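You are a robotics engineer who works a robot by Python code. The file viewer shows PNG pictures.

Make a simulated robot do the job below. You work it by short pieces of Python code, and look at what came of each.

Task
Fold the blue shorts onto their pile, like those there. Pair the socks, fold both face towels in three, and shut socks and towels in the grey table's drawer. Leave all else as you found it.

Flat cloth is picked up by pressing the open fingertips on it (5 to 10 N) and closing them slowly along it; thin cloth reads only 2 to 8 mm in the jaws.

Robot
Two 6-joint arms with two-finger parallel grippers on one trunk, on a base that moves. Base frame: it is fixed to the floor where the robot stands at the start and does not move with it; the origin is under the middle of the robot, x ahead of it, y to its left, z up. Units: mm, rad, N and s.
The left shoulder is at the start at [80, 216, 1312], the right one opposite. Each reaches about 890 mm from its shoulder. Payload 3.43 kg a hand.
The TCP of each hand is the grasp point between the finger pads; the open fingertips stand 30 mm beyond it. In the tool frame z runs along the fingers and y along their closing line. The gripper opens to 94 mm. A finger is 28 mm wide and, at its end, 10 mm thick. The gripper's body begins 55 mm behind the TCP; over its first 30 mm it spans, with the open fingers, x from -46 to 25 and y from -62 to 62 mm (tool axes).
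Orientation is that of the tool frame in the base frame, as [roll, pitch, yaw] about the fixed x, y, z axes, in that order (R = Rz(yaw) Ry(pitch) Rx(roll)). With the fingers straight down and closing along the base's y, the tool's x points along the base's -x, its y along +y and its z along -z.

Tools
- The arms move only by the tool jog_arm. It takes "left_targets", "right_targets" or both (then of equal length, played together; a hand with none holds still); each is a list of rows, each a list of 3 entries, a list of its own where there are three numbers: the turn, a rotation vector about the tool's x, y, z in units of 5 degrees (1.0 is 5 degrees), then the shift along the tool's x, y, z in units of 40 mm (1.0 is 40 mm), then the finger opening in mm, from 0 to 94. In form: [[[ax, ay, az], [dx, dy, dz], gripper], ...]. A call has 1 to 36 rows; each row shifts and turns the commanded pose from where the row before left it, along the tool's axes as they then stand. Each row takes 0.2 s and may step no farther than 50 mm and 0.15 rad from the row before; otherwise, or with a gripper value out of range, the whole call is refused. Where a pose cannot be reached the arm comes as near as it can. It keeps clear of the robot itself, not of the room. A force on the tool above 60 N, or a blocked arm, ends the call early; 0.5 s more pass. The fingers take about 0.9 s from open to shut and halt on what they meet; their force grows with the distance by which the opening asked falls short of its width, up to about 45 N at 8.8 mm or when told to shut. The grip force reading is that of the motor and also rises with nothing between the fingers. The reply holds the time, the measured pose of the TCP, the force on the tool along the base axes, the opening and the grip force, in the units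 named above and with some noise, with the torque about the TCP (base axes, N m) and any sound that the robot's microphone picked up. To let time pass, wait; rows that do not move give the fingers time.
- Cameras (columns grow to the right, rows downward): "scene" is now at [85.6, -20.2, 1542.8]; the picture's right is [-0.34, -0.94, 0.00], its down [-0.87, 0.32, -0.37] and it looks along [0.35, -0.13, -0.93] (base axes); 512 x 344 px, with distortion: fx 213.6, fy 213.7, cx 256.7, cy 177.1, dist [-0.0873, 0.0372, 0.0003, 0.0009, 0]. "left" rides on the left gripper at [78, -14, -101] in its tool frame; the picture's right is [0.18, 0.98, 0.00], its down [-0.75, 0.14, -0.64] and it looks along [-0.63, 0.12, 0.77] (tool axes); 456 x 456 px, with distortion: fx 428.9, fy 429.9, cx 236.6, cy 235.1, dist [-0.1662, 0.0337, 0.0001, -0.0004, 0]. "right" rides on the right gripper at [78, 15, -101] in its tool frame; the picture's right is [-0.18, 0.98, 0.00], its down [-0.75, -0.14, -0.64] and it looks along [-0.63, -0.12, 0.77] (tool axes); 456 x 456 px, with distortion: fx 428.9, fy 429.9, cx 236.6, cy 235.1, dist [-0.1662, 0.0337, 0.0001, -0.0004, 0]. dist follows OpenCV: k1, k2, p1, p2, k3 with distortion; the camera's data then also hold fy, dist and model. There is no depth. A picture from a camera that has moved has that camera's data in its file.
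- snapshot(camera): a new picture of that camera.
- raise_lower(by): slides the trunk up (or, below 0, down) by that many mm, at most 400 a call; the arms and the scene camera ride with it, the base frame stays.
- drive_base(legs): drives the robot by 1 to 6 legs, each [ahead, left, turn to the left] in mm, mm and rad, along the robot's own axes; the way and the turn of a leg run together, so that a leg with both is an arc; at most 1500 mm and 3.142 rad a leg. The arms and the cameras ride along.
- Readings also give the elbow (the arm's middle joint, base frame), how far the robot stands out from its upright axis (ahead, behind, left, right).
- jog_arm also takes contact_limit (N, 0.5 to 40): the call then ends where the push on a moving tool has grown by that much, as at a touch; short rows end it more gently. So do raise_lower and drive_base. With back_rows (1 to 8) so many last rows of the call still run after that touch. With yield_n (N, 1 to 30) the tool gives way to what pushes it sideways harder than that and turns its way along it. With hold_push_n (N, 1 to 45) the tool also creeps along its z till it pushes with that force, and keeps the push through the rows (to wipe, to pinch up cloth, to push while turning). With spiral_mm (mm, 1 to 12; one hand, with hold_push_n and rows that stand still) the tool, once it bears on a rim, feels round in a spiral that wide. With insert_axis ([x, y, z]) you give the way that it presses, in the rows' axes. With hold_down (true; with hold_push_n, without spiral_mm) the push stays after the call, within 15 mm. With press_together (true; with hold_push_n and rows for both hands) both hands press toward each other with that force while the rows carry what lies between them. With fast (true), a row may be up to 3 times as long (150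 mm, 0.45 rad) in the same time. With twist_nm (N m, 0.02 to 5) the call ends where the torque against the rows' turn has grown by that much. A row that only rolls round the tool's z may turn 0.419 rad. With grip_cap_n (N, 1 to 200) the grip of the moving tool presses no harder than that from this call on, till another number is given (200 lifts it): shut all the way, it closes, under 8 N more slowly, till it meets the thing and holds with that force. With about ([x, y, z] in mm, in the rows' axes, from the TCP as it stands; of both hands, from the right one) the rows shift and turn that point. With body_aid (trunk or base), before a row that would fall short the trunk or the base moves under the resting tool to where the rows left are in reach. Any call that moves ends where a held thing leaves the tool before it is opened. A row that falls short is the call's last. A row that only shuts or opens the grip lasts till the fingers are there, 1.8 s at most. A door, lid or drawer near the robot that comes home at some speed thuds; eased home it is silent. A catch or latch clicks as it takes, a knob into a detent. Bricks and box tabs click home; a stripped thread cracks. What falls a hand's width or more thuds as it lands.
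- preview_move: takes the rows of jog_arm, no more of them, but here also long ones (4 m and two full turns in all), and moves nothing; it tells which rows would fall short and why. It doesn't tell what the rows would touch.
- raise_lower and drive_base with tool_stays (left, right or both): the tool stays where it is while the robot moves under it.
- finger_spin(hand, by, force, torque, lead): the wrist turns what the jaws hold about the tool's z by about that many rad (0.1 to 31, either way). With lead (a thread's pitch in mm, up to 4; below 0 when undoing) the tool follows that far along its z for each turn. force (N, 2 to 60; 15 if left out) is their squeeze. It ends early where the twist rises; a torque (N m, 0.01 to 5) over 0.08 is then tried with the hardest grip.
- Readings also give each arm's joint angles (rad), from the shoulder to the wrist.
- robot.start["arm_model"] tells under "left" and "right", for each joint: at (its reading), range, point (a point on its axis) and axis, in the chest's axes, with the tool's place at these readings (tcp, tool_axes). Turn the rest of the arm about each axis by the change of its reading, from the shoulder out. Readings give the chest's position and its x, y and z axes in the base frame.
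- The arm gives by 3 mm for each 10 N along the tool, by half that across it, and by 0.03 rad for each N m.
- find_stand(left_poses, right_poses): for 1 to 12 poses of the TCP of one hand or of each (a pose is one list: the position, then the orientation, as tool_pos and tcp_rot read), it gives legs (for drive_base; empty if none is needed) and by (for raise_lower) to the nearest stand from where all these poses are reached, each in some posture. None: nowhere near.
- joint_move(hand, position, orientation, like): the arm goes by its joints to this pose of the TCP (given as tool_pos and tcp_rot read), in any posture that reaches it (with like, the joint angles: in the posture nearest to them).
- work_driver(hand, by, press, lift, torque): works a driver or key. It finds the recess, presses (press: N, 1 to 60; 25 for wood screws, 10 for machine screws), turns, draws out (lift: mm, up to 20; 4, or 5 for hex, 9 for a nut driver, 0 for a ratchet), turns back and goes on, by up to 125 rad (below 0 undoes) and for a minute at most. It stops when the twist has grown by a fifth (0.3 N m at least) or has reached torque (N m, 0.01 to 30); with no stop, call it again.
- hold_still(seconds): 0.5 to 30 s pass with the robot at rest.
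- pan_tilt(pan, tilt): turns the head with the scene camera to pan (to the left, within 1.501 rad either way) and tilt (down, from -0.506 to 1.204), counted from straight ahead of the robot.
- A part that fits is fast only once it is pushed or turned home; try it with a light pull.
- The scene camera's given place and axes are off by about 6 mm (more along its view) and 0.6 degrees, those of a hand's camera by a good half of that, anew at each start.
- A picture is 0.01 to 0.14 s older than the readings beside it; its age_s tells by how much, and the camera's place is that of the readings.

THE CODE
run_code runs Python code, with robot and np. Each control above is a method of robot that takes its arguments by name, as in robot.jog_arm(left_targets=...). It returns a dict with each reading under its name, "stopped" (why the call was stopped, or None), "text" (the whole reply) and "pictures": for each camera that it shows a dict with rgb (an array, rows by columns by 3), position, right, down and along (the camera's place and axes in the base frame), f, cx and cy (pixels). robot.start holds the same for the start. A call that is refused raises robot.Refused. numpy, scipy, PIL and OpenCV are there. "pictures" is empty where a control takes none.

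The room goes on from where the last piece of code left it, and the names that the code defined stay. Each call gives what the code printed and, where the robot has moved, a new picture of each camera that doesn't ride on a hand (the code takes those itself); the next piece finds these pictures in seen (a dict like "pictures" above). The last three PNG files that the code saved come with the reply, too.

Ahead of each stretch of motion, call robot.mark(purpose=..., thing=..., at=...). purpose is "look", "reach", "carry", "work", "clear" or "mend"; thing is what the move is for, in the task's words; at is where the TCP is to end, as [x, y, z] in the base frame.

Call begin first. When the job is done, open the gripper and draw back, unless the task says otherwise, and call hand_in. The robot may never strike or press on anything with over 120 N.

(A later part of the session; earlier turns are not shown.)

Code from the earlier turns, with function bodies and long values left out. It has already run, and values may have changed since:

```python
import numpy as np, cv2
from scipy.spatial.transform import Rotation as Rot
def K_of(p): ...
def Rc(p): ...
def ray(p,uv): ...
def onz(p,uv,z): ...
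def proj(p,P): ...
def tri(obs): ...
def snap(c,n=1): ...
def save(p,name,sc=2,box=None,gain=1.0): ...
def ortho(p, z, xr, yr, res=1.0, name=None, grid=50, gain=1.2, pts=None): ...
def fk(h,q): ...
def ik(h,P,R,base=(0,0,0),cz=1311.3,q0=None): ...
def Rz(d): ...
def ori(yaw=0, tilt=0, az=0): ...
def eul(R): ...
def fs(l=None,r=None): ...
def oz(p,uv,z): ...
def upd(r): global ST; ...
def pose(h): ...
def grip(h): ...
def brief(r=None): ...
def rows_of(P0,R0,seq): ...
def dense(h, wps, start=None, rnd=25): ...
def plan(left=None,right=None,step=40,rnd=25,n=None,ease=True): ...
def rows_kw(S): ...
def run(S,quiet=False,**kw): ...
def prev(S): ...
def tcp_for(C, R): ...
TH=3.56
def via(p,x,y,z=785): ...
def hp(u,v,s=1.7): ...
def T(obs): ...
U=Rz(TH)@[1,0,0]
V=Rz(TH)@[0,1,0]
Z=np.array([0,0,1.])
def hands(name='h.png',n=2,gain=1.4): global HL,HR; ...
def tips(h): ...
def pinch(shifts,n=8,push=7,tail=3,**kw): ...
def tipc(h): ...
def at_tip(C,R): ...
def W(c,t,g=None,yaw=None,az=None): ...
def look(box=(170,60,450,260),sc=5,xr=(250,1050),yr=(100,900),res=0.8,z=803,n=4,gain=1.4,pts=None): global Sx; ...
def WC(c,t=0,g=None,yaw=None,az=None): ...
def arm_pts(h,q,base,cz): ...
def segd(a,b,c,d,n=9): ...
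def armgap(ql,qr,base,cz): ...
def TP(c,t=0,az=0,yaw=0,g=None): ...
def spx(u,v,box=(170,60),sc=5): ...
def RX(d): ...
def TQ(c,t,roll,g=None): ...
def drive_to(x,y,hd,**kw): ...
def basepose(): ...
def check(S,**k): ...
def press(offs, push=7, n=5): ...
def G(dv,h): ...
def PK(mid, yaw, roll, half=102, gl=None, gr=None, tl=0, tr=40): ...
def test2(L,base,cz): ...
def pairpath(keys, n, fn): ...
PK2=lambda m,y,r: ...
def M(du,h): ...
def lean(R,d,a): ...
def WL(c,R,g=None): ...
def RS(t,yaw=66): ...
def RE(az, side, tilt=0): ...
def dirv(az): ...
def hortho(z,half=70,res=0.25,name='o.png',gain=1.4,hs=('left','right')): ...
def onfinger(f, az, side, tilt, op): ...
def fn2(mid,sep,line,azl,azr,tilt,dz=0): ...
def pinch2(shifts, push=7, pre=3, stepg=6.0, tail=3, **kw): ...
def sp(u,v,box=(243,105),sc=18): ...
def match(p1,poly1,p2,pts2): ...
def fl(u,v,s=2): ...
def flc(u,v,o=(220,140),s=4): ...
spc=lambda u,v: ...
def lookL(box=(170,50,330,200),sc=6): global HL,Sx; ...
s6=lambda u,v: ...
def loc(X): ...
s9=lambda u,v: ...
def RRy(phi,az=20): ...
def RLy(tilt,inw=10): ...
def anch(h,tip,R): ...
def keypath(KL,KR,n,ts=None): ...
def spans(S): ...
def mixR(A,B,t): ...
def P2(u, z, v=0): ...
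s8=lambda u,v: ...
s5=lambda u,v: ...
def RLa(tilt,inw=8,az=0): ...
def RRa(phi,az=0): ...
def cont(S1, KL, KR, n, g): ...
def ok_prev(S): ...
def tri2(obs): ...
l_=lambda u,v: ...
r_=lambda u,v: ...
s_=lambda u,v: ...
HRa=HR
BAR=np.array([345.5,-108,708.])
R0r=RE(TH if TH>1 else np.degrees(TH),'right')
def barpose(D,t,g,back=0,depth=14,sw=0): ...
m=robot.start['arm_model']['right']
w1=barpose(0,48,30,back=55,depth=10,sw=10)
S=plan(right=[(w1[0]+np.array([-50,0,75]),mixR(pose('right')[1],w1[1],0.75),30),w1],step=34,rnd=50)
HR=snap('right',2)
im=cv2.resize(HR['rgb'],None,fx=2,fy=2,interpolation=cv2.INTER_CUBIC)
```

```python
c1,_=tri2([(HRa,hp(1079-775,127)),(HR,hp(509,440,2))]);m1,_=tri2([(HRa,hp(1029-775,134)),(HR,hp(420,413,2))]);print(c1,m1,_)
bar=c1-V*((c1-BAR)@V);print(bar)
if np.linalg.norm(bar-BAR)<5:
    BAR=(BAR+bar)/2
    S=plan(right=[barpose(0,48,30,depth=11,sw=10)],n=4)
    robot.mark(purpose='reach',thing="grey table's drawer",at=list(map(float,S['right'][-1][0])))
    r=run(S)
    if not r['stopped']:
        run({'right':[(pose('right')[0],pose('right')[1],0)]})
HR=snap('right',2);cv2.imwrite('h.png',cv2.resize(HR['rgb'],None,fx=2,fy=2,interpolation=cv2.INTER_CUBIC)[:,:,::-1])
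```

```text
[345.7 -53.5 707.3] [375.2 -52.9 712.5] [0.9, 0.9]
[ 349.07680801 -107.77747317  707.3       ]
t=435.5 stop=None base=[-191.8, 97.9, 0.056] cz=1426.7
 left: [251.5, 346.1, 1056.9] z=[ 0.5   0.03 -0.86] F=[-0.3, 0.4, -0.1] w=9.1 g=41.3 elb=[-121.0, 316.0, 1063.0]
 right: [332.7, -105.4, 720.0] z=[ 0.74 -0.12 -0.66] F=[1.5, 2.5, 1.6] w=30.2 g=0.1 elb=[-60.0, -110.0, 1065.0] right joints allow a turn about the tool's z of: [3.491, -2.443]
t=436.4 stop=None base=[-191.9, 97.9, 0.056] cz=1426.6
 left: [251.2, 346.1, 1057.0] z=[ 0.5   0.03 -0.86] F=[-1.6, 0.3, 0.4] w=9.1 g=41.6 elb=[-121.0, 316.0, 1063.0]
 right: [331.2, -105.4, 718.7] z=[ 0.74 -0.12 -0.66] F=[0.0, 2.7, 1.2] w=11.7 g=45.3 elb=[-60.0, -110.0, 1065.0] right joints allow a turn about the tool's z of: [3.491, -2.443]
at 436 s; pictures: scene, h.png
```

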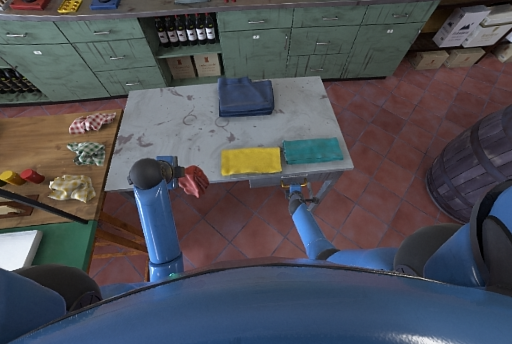

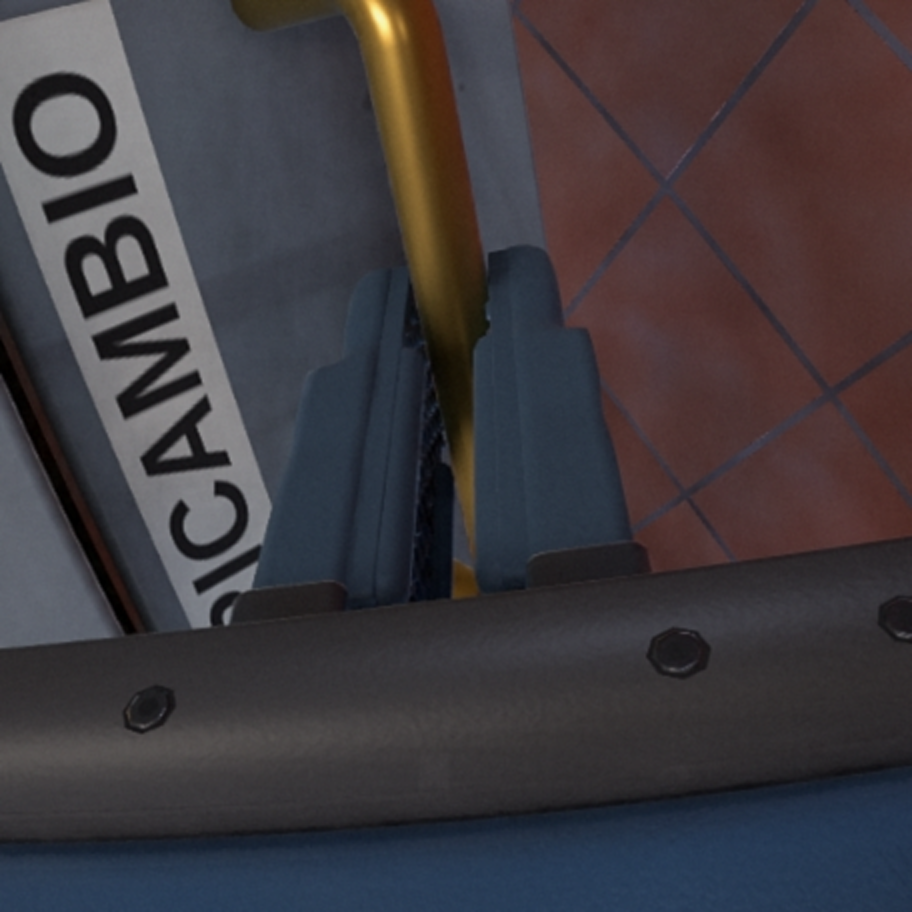

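```python
P0,Rg=pose('right');B0=P0+Rg[:,2]*19
def pull(D):
    dt=-14*max(0,D-20)/280
    R=lean(Rg,U,dt) if dt else Rg
    return (B0-U*D-R[:,2]*19,R,0)
robot.mark(purpose='work',thing="grey table's drawer",at=list(map(float,pull(170)[0])))
r=run({'right':[pull(D) for D in(4,9,14,20)]},contact_limit=38)
if not r['stopped'] and grip('right')>8:
    r=run({'right':[pull(D) for D in(28,41,57,74,91,108,125,141,155,165,170)]})
HR=snap('right',2);cv2.imwrite('h.png',cv2.resize(HR['rgb'],None,fx=2,fy=2,interpolation=cv2.INTER_CUBIC)[:,:,::-1])
look((190,110,370,260),6,(100,560),(-400,260),0.6,765,4,1.2)
```

```text
t=437.7 stop=None base=[-192.0, 97.9, 0.056] cz=1426.7
 left: [251.8, 346.0, 1056.9] z=[ 0.5   0.03 -0.86] F=[-0.8, 1.5, -0.2] w=9.1 g=42.3 elb=[-121.0, 316.0, 1063.0]
 right: [315.1, -106.5, 718.7] z=[ 0.74 -0.12 -0.66] F=[6.3, 2.0, 0.6] w=11.7 g=45.0 elb=[-78.0, -112.0, 1063.0] right joints allow a turn about the tool's z of: [3.491, -2.443]
t=440.3 stop=None base=[-191.8, 97.9, 0.056] cz=1426.7
 left: [252.2, 345.7, 1056.6] z=[ 0.5   0.03 -0.86] F=[-1.1, 1.7, 0.2] w=9.1 g=42.2 elb=[-121.0, 316.0, 1063.0]
 right: [164.9, -116.0, 720.4] z=[ 0.65 -0.13 -0.75] F=[7.6, -2.1, 0.1] w=11.7 g=45.0 elb=[-208.0, -138.0, 1080.0] right joints allow a turn about the tool's z of: [3.665, -2.269]
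at 440 s; pictures: scene, h.png, s.png, o.png
```

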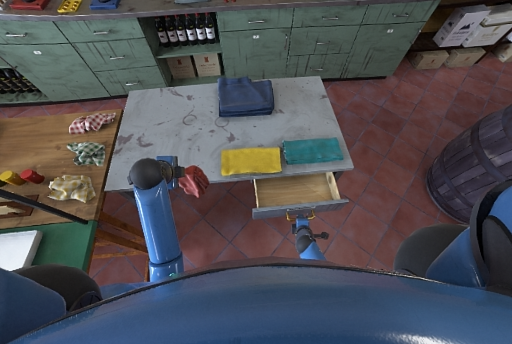

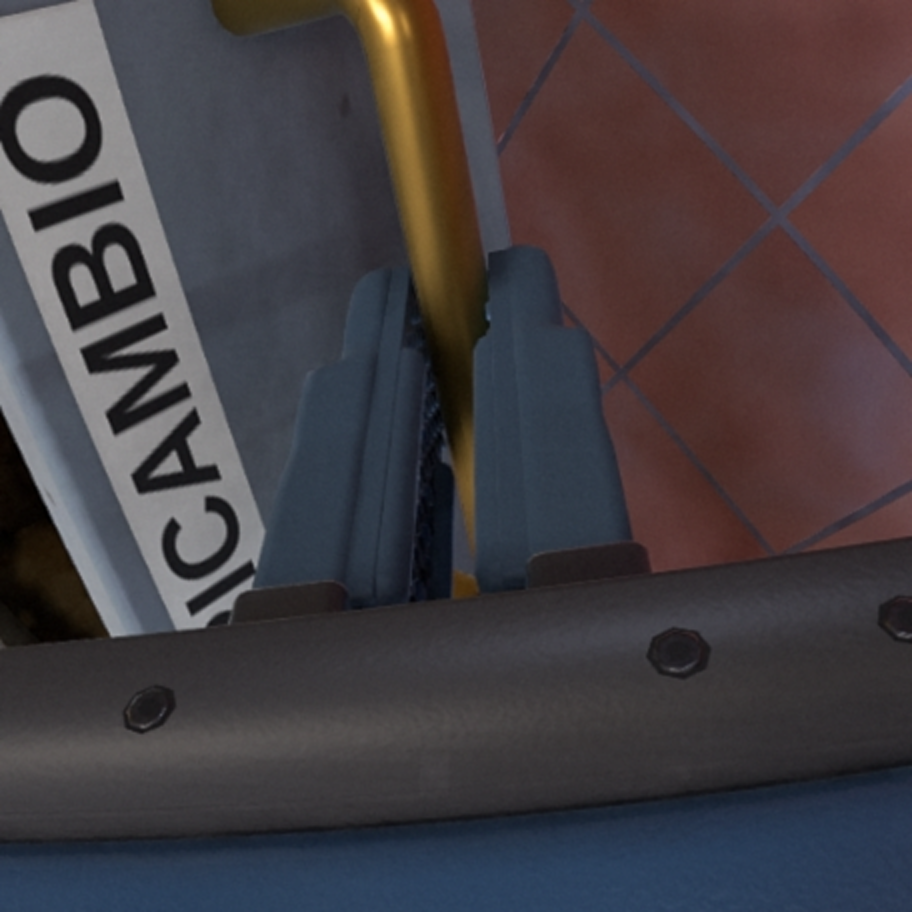

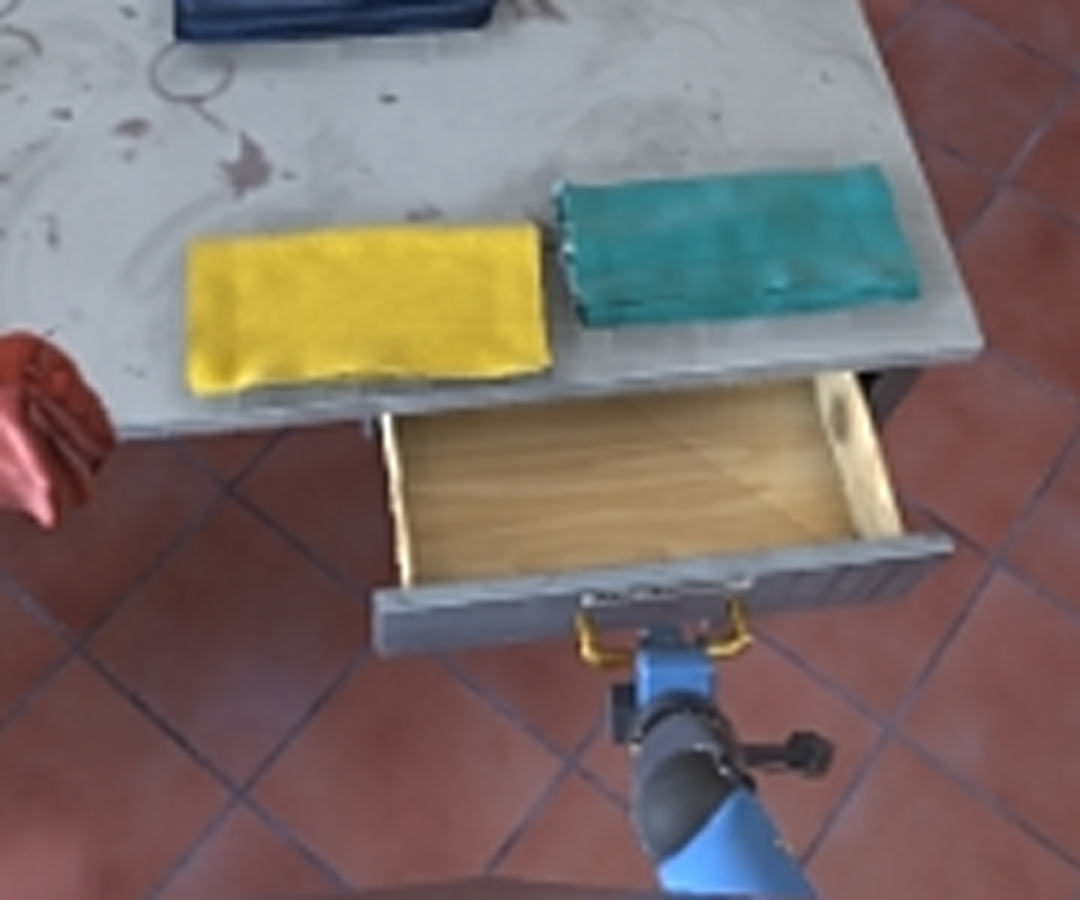

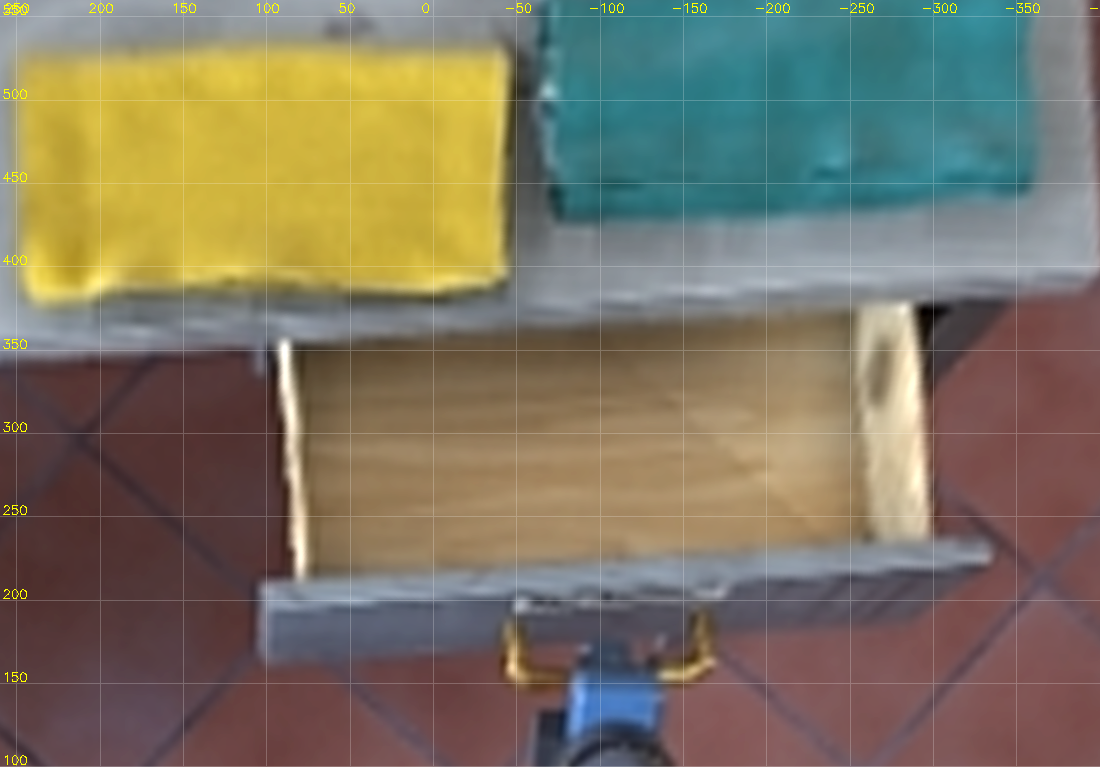

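```python
S={'right':[pull(D) for D in np.linspace(170,300,14)[1:]]}
if ok_prev(S):
    robot.mark(purpose='work',thing="grey table's drawer",at=list(map(float,pull(300)[0])))
    r=run(S,contact_limit=14)
Dn=(B0-(pose('right')[0]+19*pose('right')[1][:,2]))@U;print('out',Dn)
hands(gain=1.3)
look((190,110,380,280),6,(0,560),(-400,260),0.6,765,4,1.2)
```

```text
every row is in reach
t=446.0 stop=None base=[-191.8, 97.9, 0.056] cz=1426.7
 left: [252.2, 345.3, 1056.8] z=[ 0.5   0.03 -0.86] F=[-0.3, 0.6, 0.0] w=9.1 g=41.8 elb=[-121.0, 316.0, 1063.0]
 right: [34.1, -124.4, 722.0] z=[ 0.55 -0.14 -0.82] F=[8.0, -3.8, -5.5] w=11.7 g=44.9 elb=[-229.0, -261.0, 1120.0] right joints allow a turn about the tool's z of: [3.142, -2.793]
out 301.25169116277715
at 446 s; pictures: scene, h.png, s.png, o.png
```

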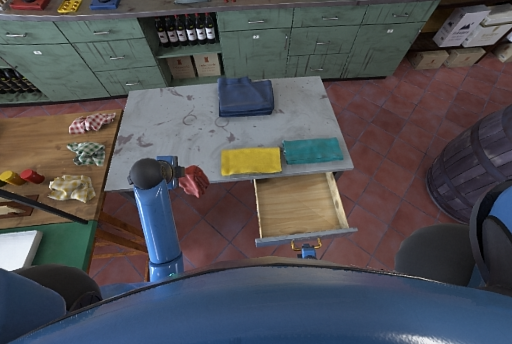

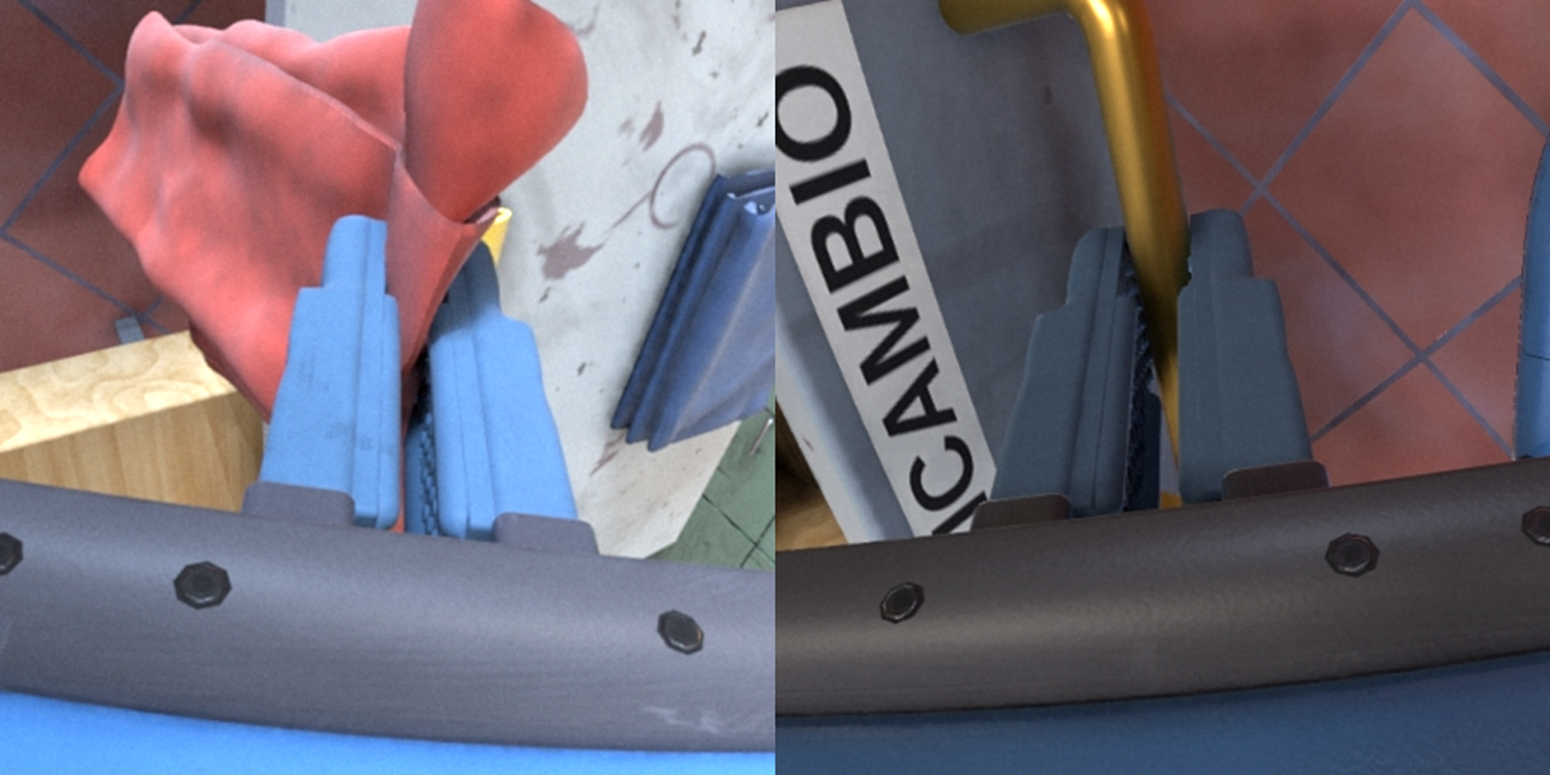

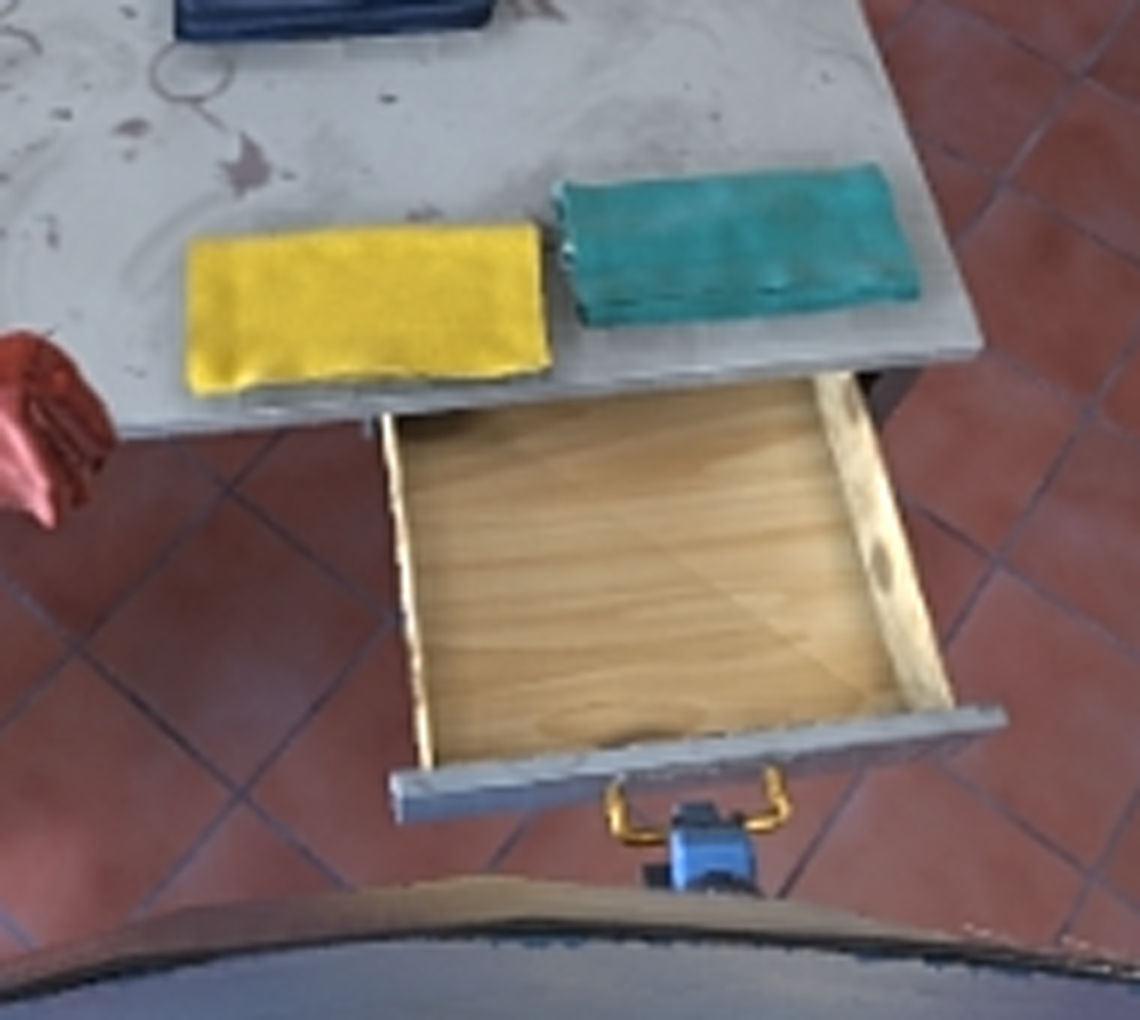

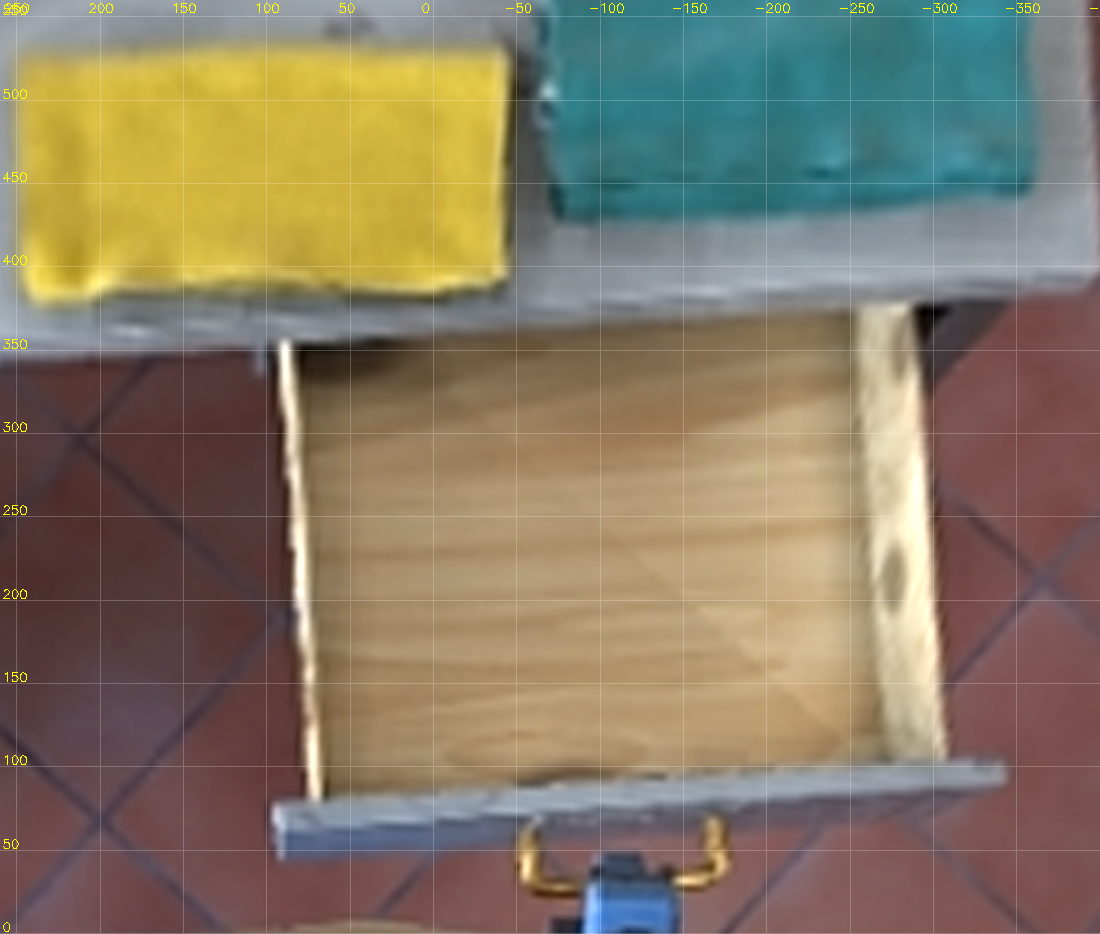

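```python
RYl=RE(90+TH,'left');RYr=RE(-90+TH,'right')
print(np.round(RYl,2),np.round(RYr,2))
Pr,Rr_=pose('right');tr0=tipc('right')
wr=[(Pr-Rr_[:,2]*30,Rr_,32),WL(np.array([35,-125,795.]),lean(R0r,U,22),32),WL(np.array([110,-150,880.]),lean(RE(-15,'right'),U,10),40),WL(np.array([200,-290,960.]),lean(RE(-55,'right'),U,10),50),WL(np.array([260,-380,1000.]),lean(RYr,U,15),56)]
Sr=plan(right=wr,n=20,rnd=30)
Rsock=lean(lean(RYl,U,12),-V,24)
Sl=plan(left=[WL(np.array([255,150,1015.]),mixR(pose('left')[1],Rsock,0.55),0),WL(np.array([258,-165,985.]),Rsock,0)],n=17,rnd=60)
S={'right':[(Pr,Rr_,32)]+[(p,R,(32 if i<8 else 56)) for i,(p,R,g) in enumerate(Sr['right'])],'left':[(*pose('left'),0)]*4+Sl['left']}
print(len(S['left']),len(S['right']))
ok,qs=check(S);ok_prev(S)
print([int(np.linalg.norm(a[0]-b_[0])) for a,b_ in zip(S['left'],S['right'])])
```

```text
[[-1.   -0.06  0.  ]
 [-0.06  1.    0.  ]
 [ 0.    0.   -1.  ]] [[-1.   -0.06  0.  ]
 [-0.06  1.    0.  ]
 [ 0.    0.   -1.  ]]
21 21
right n 21 maxerr 0.0 @ 3 low elbow [ -88. -122. 1063.] maxdq 1.31 qend [ 0.79  0.22  0.    1.94  0.2  -1.97 -0.7 ]
left n 21 maxerr 0.0 @ 6 low elbow [-120.  315. 1063.] maxdq 0.18 qend [-0.93  0.47  0.    1.45  0.07 -1.46  0.99]
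right hand would fall short: row 5, 9, 10, 11, 12, 13, 14, 15, 16, 17, 21 (row 5: the arm would meet the robot's body; short by 29.0 mm and 0.087 rad; another posture of the arm reaches the last pose; with body_aid the robot looks for a place from which the rows are in reach)
[616, 609, 596, 583, 559, 527, 495, 465, 445, 434, 424, 413, 399, 379, 357, 333, 309, 285, 262, 239, 227]
at 446 s; pictures: scene
```

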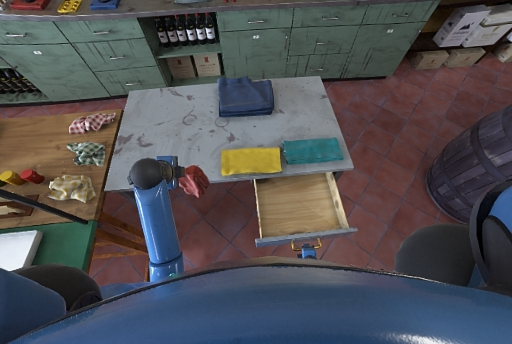

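```python
def swg(R,a): return R@Rot.from_rotvec([0,np.radians(a),0]).as_matrix()
wr=[(Pr-Rr_[:,2]*14+Z*5,Rr_,32),WL(np.array([38,-127,742.]),swg(lean(R0r,U,27),10),32),WL(np.array([42,-126,795.]),swg(lean(R0r,U,18),9),32),
    WL(np.array([120,-118,860.]),lean(RE(-12,'right'),U,12),40),WL(np.array([260,-150,925.]),lean(RE(-45,'right'),U,12),50),WL(np.array([335,-290,965.]),lean(RE(-70,'right'),U,15),56),WL(np.array([335,-390,975.]),lean(RYr,U,15),56)]
Sr=plan(right=wr,n=22,rnd=30)
Sl=plan(left=[WL(np.array([255,150,1015.]),mixR(pose('left')[1],Rsock,0.55),0),WL(np.array([258,-165,985.]),Rsock,0)],n=16,rnd=60)
SR=[(Pr,Rr_,32)]+[(p,R,(32 if i<9 else 56)) for i,(p,R,g) in enumerate(Sr['right'])]
S={'right':SR+[SR[-1]]*3,'left':[(*pose('left'),0)]*10+Sl['left']}
print(len(S['left']),len(S['right']))
ok,qs=check(S);ok=ok_prev(S)
print([int(np.linalg.norm(a[0]-b_[0])) for a,b_ in zip(S['left'],S['right'])])
print([np.round(p+30*R[:,2]).tolist() for p,R,g in SR[:8]])
print(armgap(qs['left'],qs['right'],basepose(),1427))
```

```text
26 26
right n 26 maxerr 0.0 @ 7 low elbow [ -98. -115. 1063.] maxdq 0.48 qend [ 0.7   0.36  0.    1.65  0.17 -1.81 -0.65]
left n 26 maxerr 0.0 @ 12 low elbow [-120.  315. 1063.] maxdq 0.19 qend [-0.93  0.47  0.    1.45  0.07 -1.46  0.99]
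every row is in reach
[616, 609, 596, 581, 564, 547, 530, 516, 508, 505, 489, 464, 441, 422, 416, 417, 419, 417, 410, 399, 388, 377, 352, 312, 271, 249]
[[51.0, -129.0, 697.0], [45.0, -127.0, 713.0], [40.0, -127.0, 739.0], [40.0, -127.0, 767.0], [48.0, -126.0, 794.0], [67.0, -123.0, 816.0], [91.0, -121.0, 836.0], [114.0, -120.0, 854.0]]
198.10842388184264
at 446 s; pictures: scene
```

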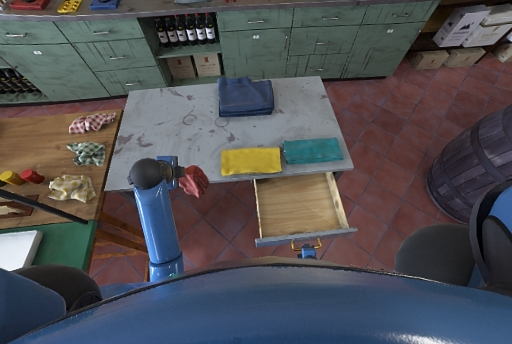

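```python
robot.mark(purpose='carry',thing='socks',at=list(map(float,S['left'][-1][0])))
r=run(S)
print(tipc('left'),tipc('right'))
hands(gain=1.3)
look((190,110,400,280),5,(0,560),(-400,260),0.6,765,4,1.2)
```

```text
t=452.9 stop=None base=[-191.8, 97.9, 0.056] cz=1426.7
 left: [250.7, -153.1, 1011.7] z=[ 0.23 -0.38 -0.89] F=[-1.0, 0.8, -1.0] w=9.0 g=40.1 elb=[3.0, 165.0, 1121.0]
 right: [324.5, -393.9, 1000.1] z=[ 0.26  0.03 -0.97] F=[-0.3, 1.3, -0.7] w=55.7 g=0.0 elb=[31.0, -214.0, 1101.0] left joints allow a turn about the tool's z of: [4.014, -1.92] right joints allow a turn about the tool's z of: [3.665, -2.269]
[ 257.65214551 -164.63313012  984.89226637] [ 332.16737803 -392.89238222  971.11386503]
at 454 s; pictures: scene, h.png, s.png, o.png
```

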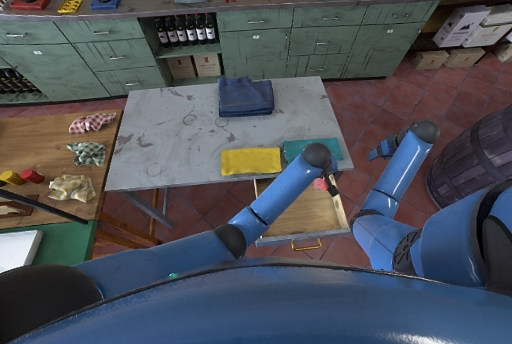

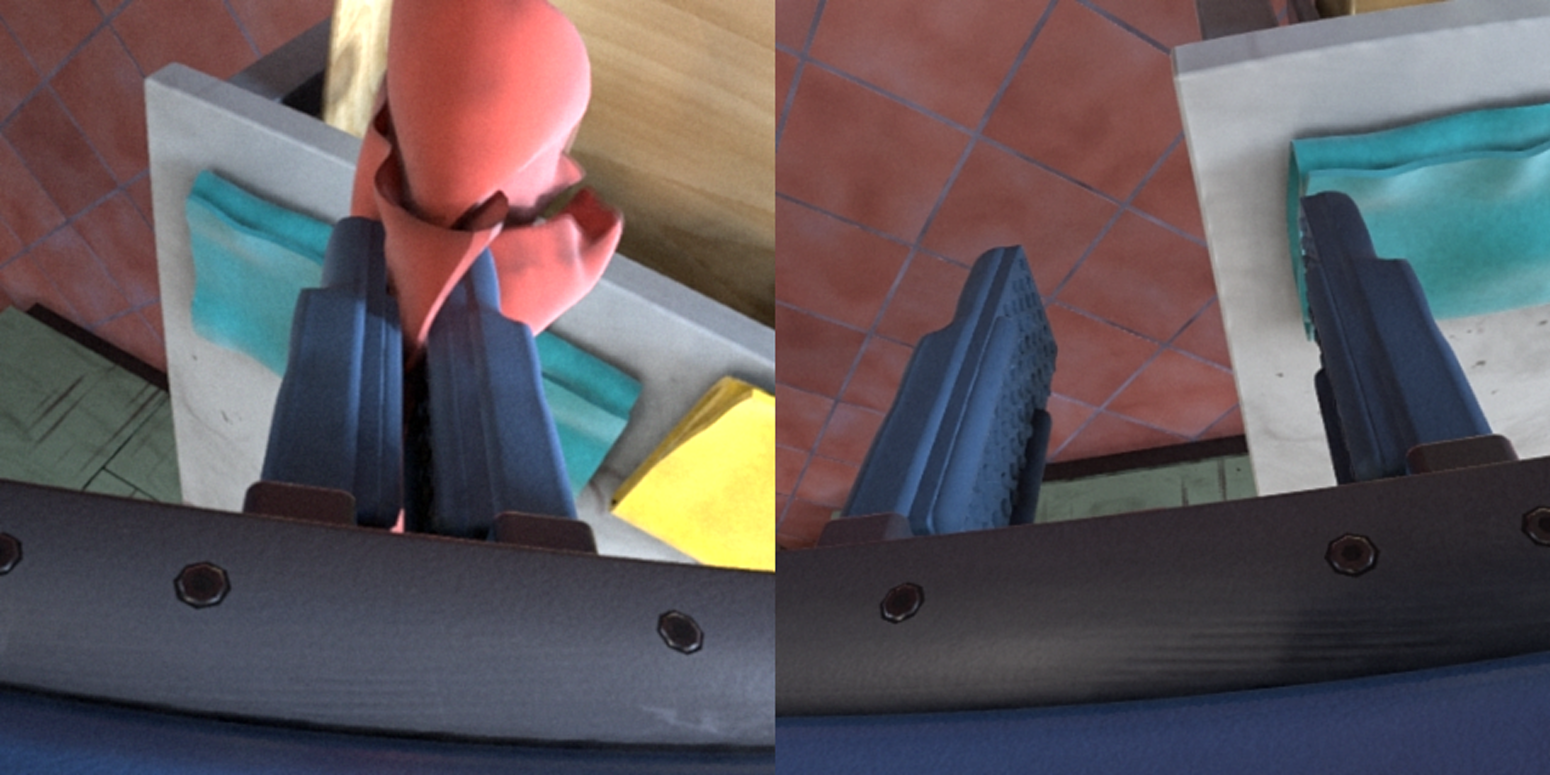

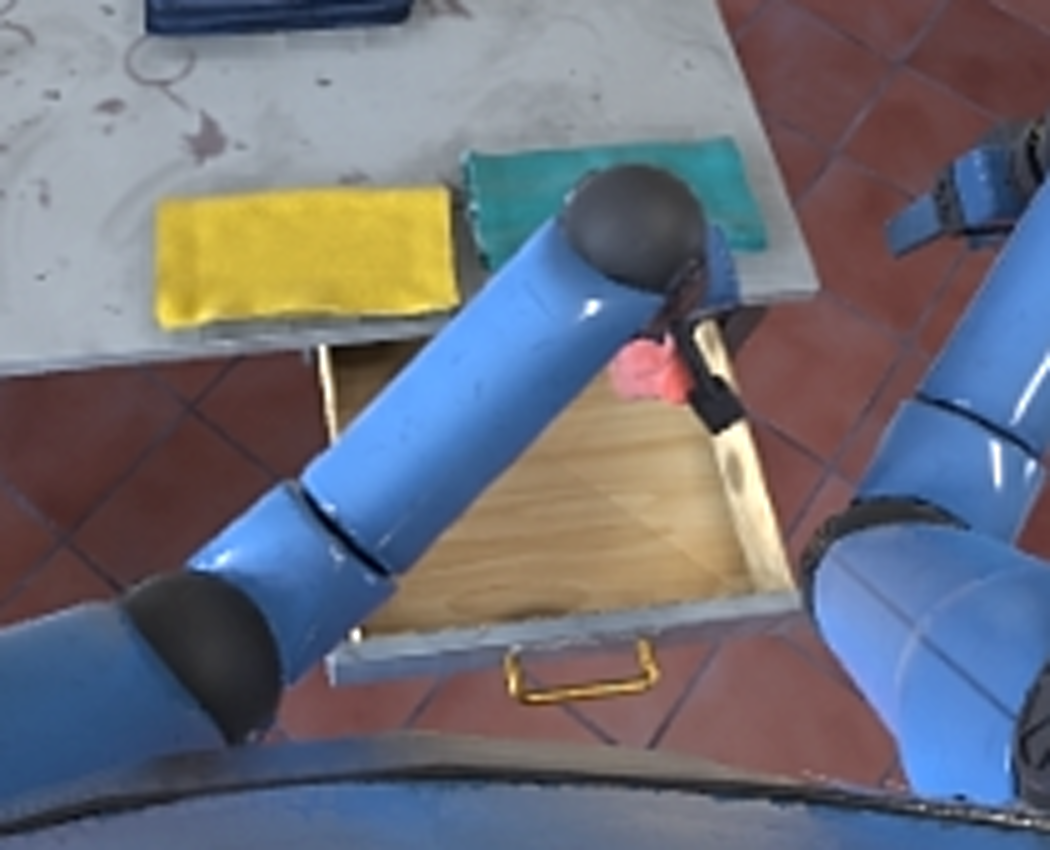

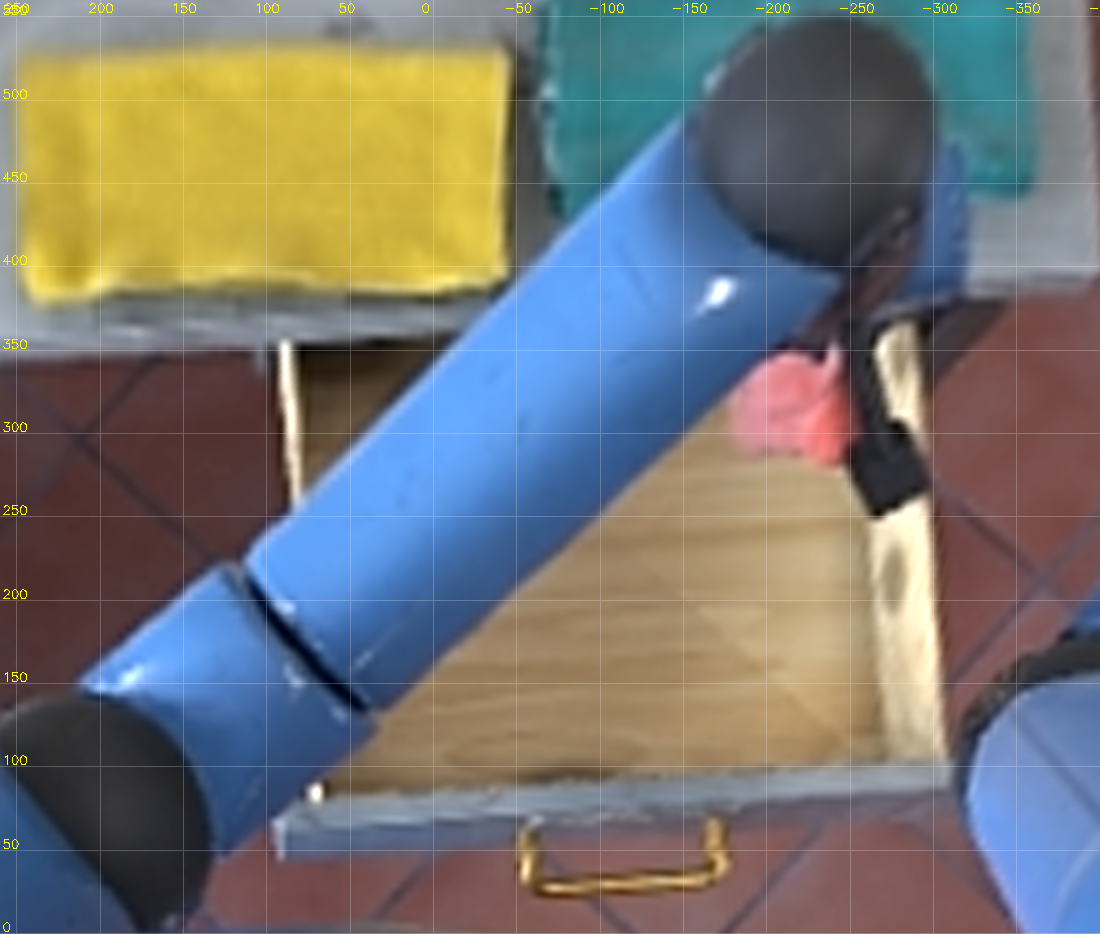

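```python
robot.mark(purpose='carry',thing='socks',at=[251,-153,887])
r=upd(robot.raise_lower(by=-125));brief(r)
def Rsk(t,f=10): return lean(lean(RYl,U,f),-V,t)
S=plan(left=[WL(np.array([283,-192,838.]),Rsk(24),0),WL(np.array([292,-170,796.]),Rsk(25),0),WL(np.array([295,-118,776.]),Rsk(26),0),WL(np.array([296,-62,738.]),Rsk(26),0),WL(np.array([296,-12,702.]),Rsk(24,7),0)],step=19,rnd=24)
if not r['stopped'] and ok_prev(S):
    robot.mark(purpose='carry',thing='socks',at=list(map(float,S['left'][-1][0])))
    r=run(S)
print(tipc('left'))
hands(gain=1.3)
look((190,100,420,290),5,(0,560),(-400,260),0.6,690,4,1.2)
```

```text
t=456.4 stop=None base=[-191.8, 97.9, 0.056] cz=1301.7
 left: [250.2, -152.7, 887.7] z=[ 0.23 -0.38 -0.89] F=[-0.6, 0.6, -0.8] w=9.0 g=40.4 elb=[3.0, 165.0, 996.0]
 right: [324.3, -394.1, 876.5] z=[ 0.26  0.03 -0.97] F=[-0.1, 1.2, -0.4] w=55.7 g=0.1 elb=[31.0, -215.0, 976.0]
every row is in reach
t=460.7 stop=None base=[-191.8, 97.9, 0.056] cz=1301.7
 left: [291.6, 0.6, 728.3] z=[ 0.15 -0.39 -0.91] F=[-1.3, 0.9, 0.8] w=9.0 g=40.7 elb=[-8.0, 246.0, 964.0]
 right: [324.2, -394.0, 875.9] z=[ 0.26  0.03 -0.97] F=[-0.5, 1.1, -0.3] w=55.7 g=0.0 elb=[31.0, -214.0, 976.0] left joints allow a turn about the tool's z of: [3.491, -2.443]
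[295.97181564 -11.17459553 701.05580561]
at 461 s; pictures: scene, h.png, s.png, o.png
```

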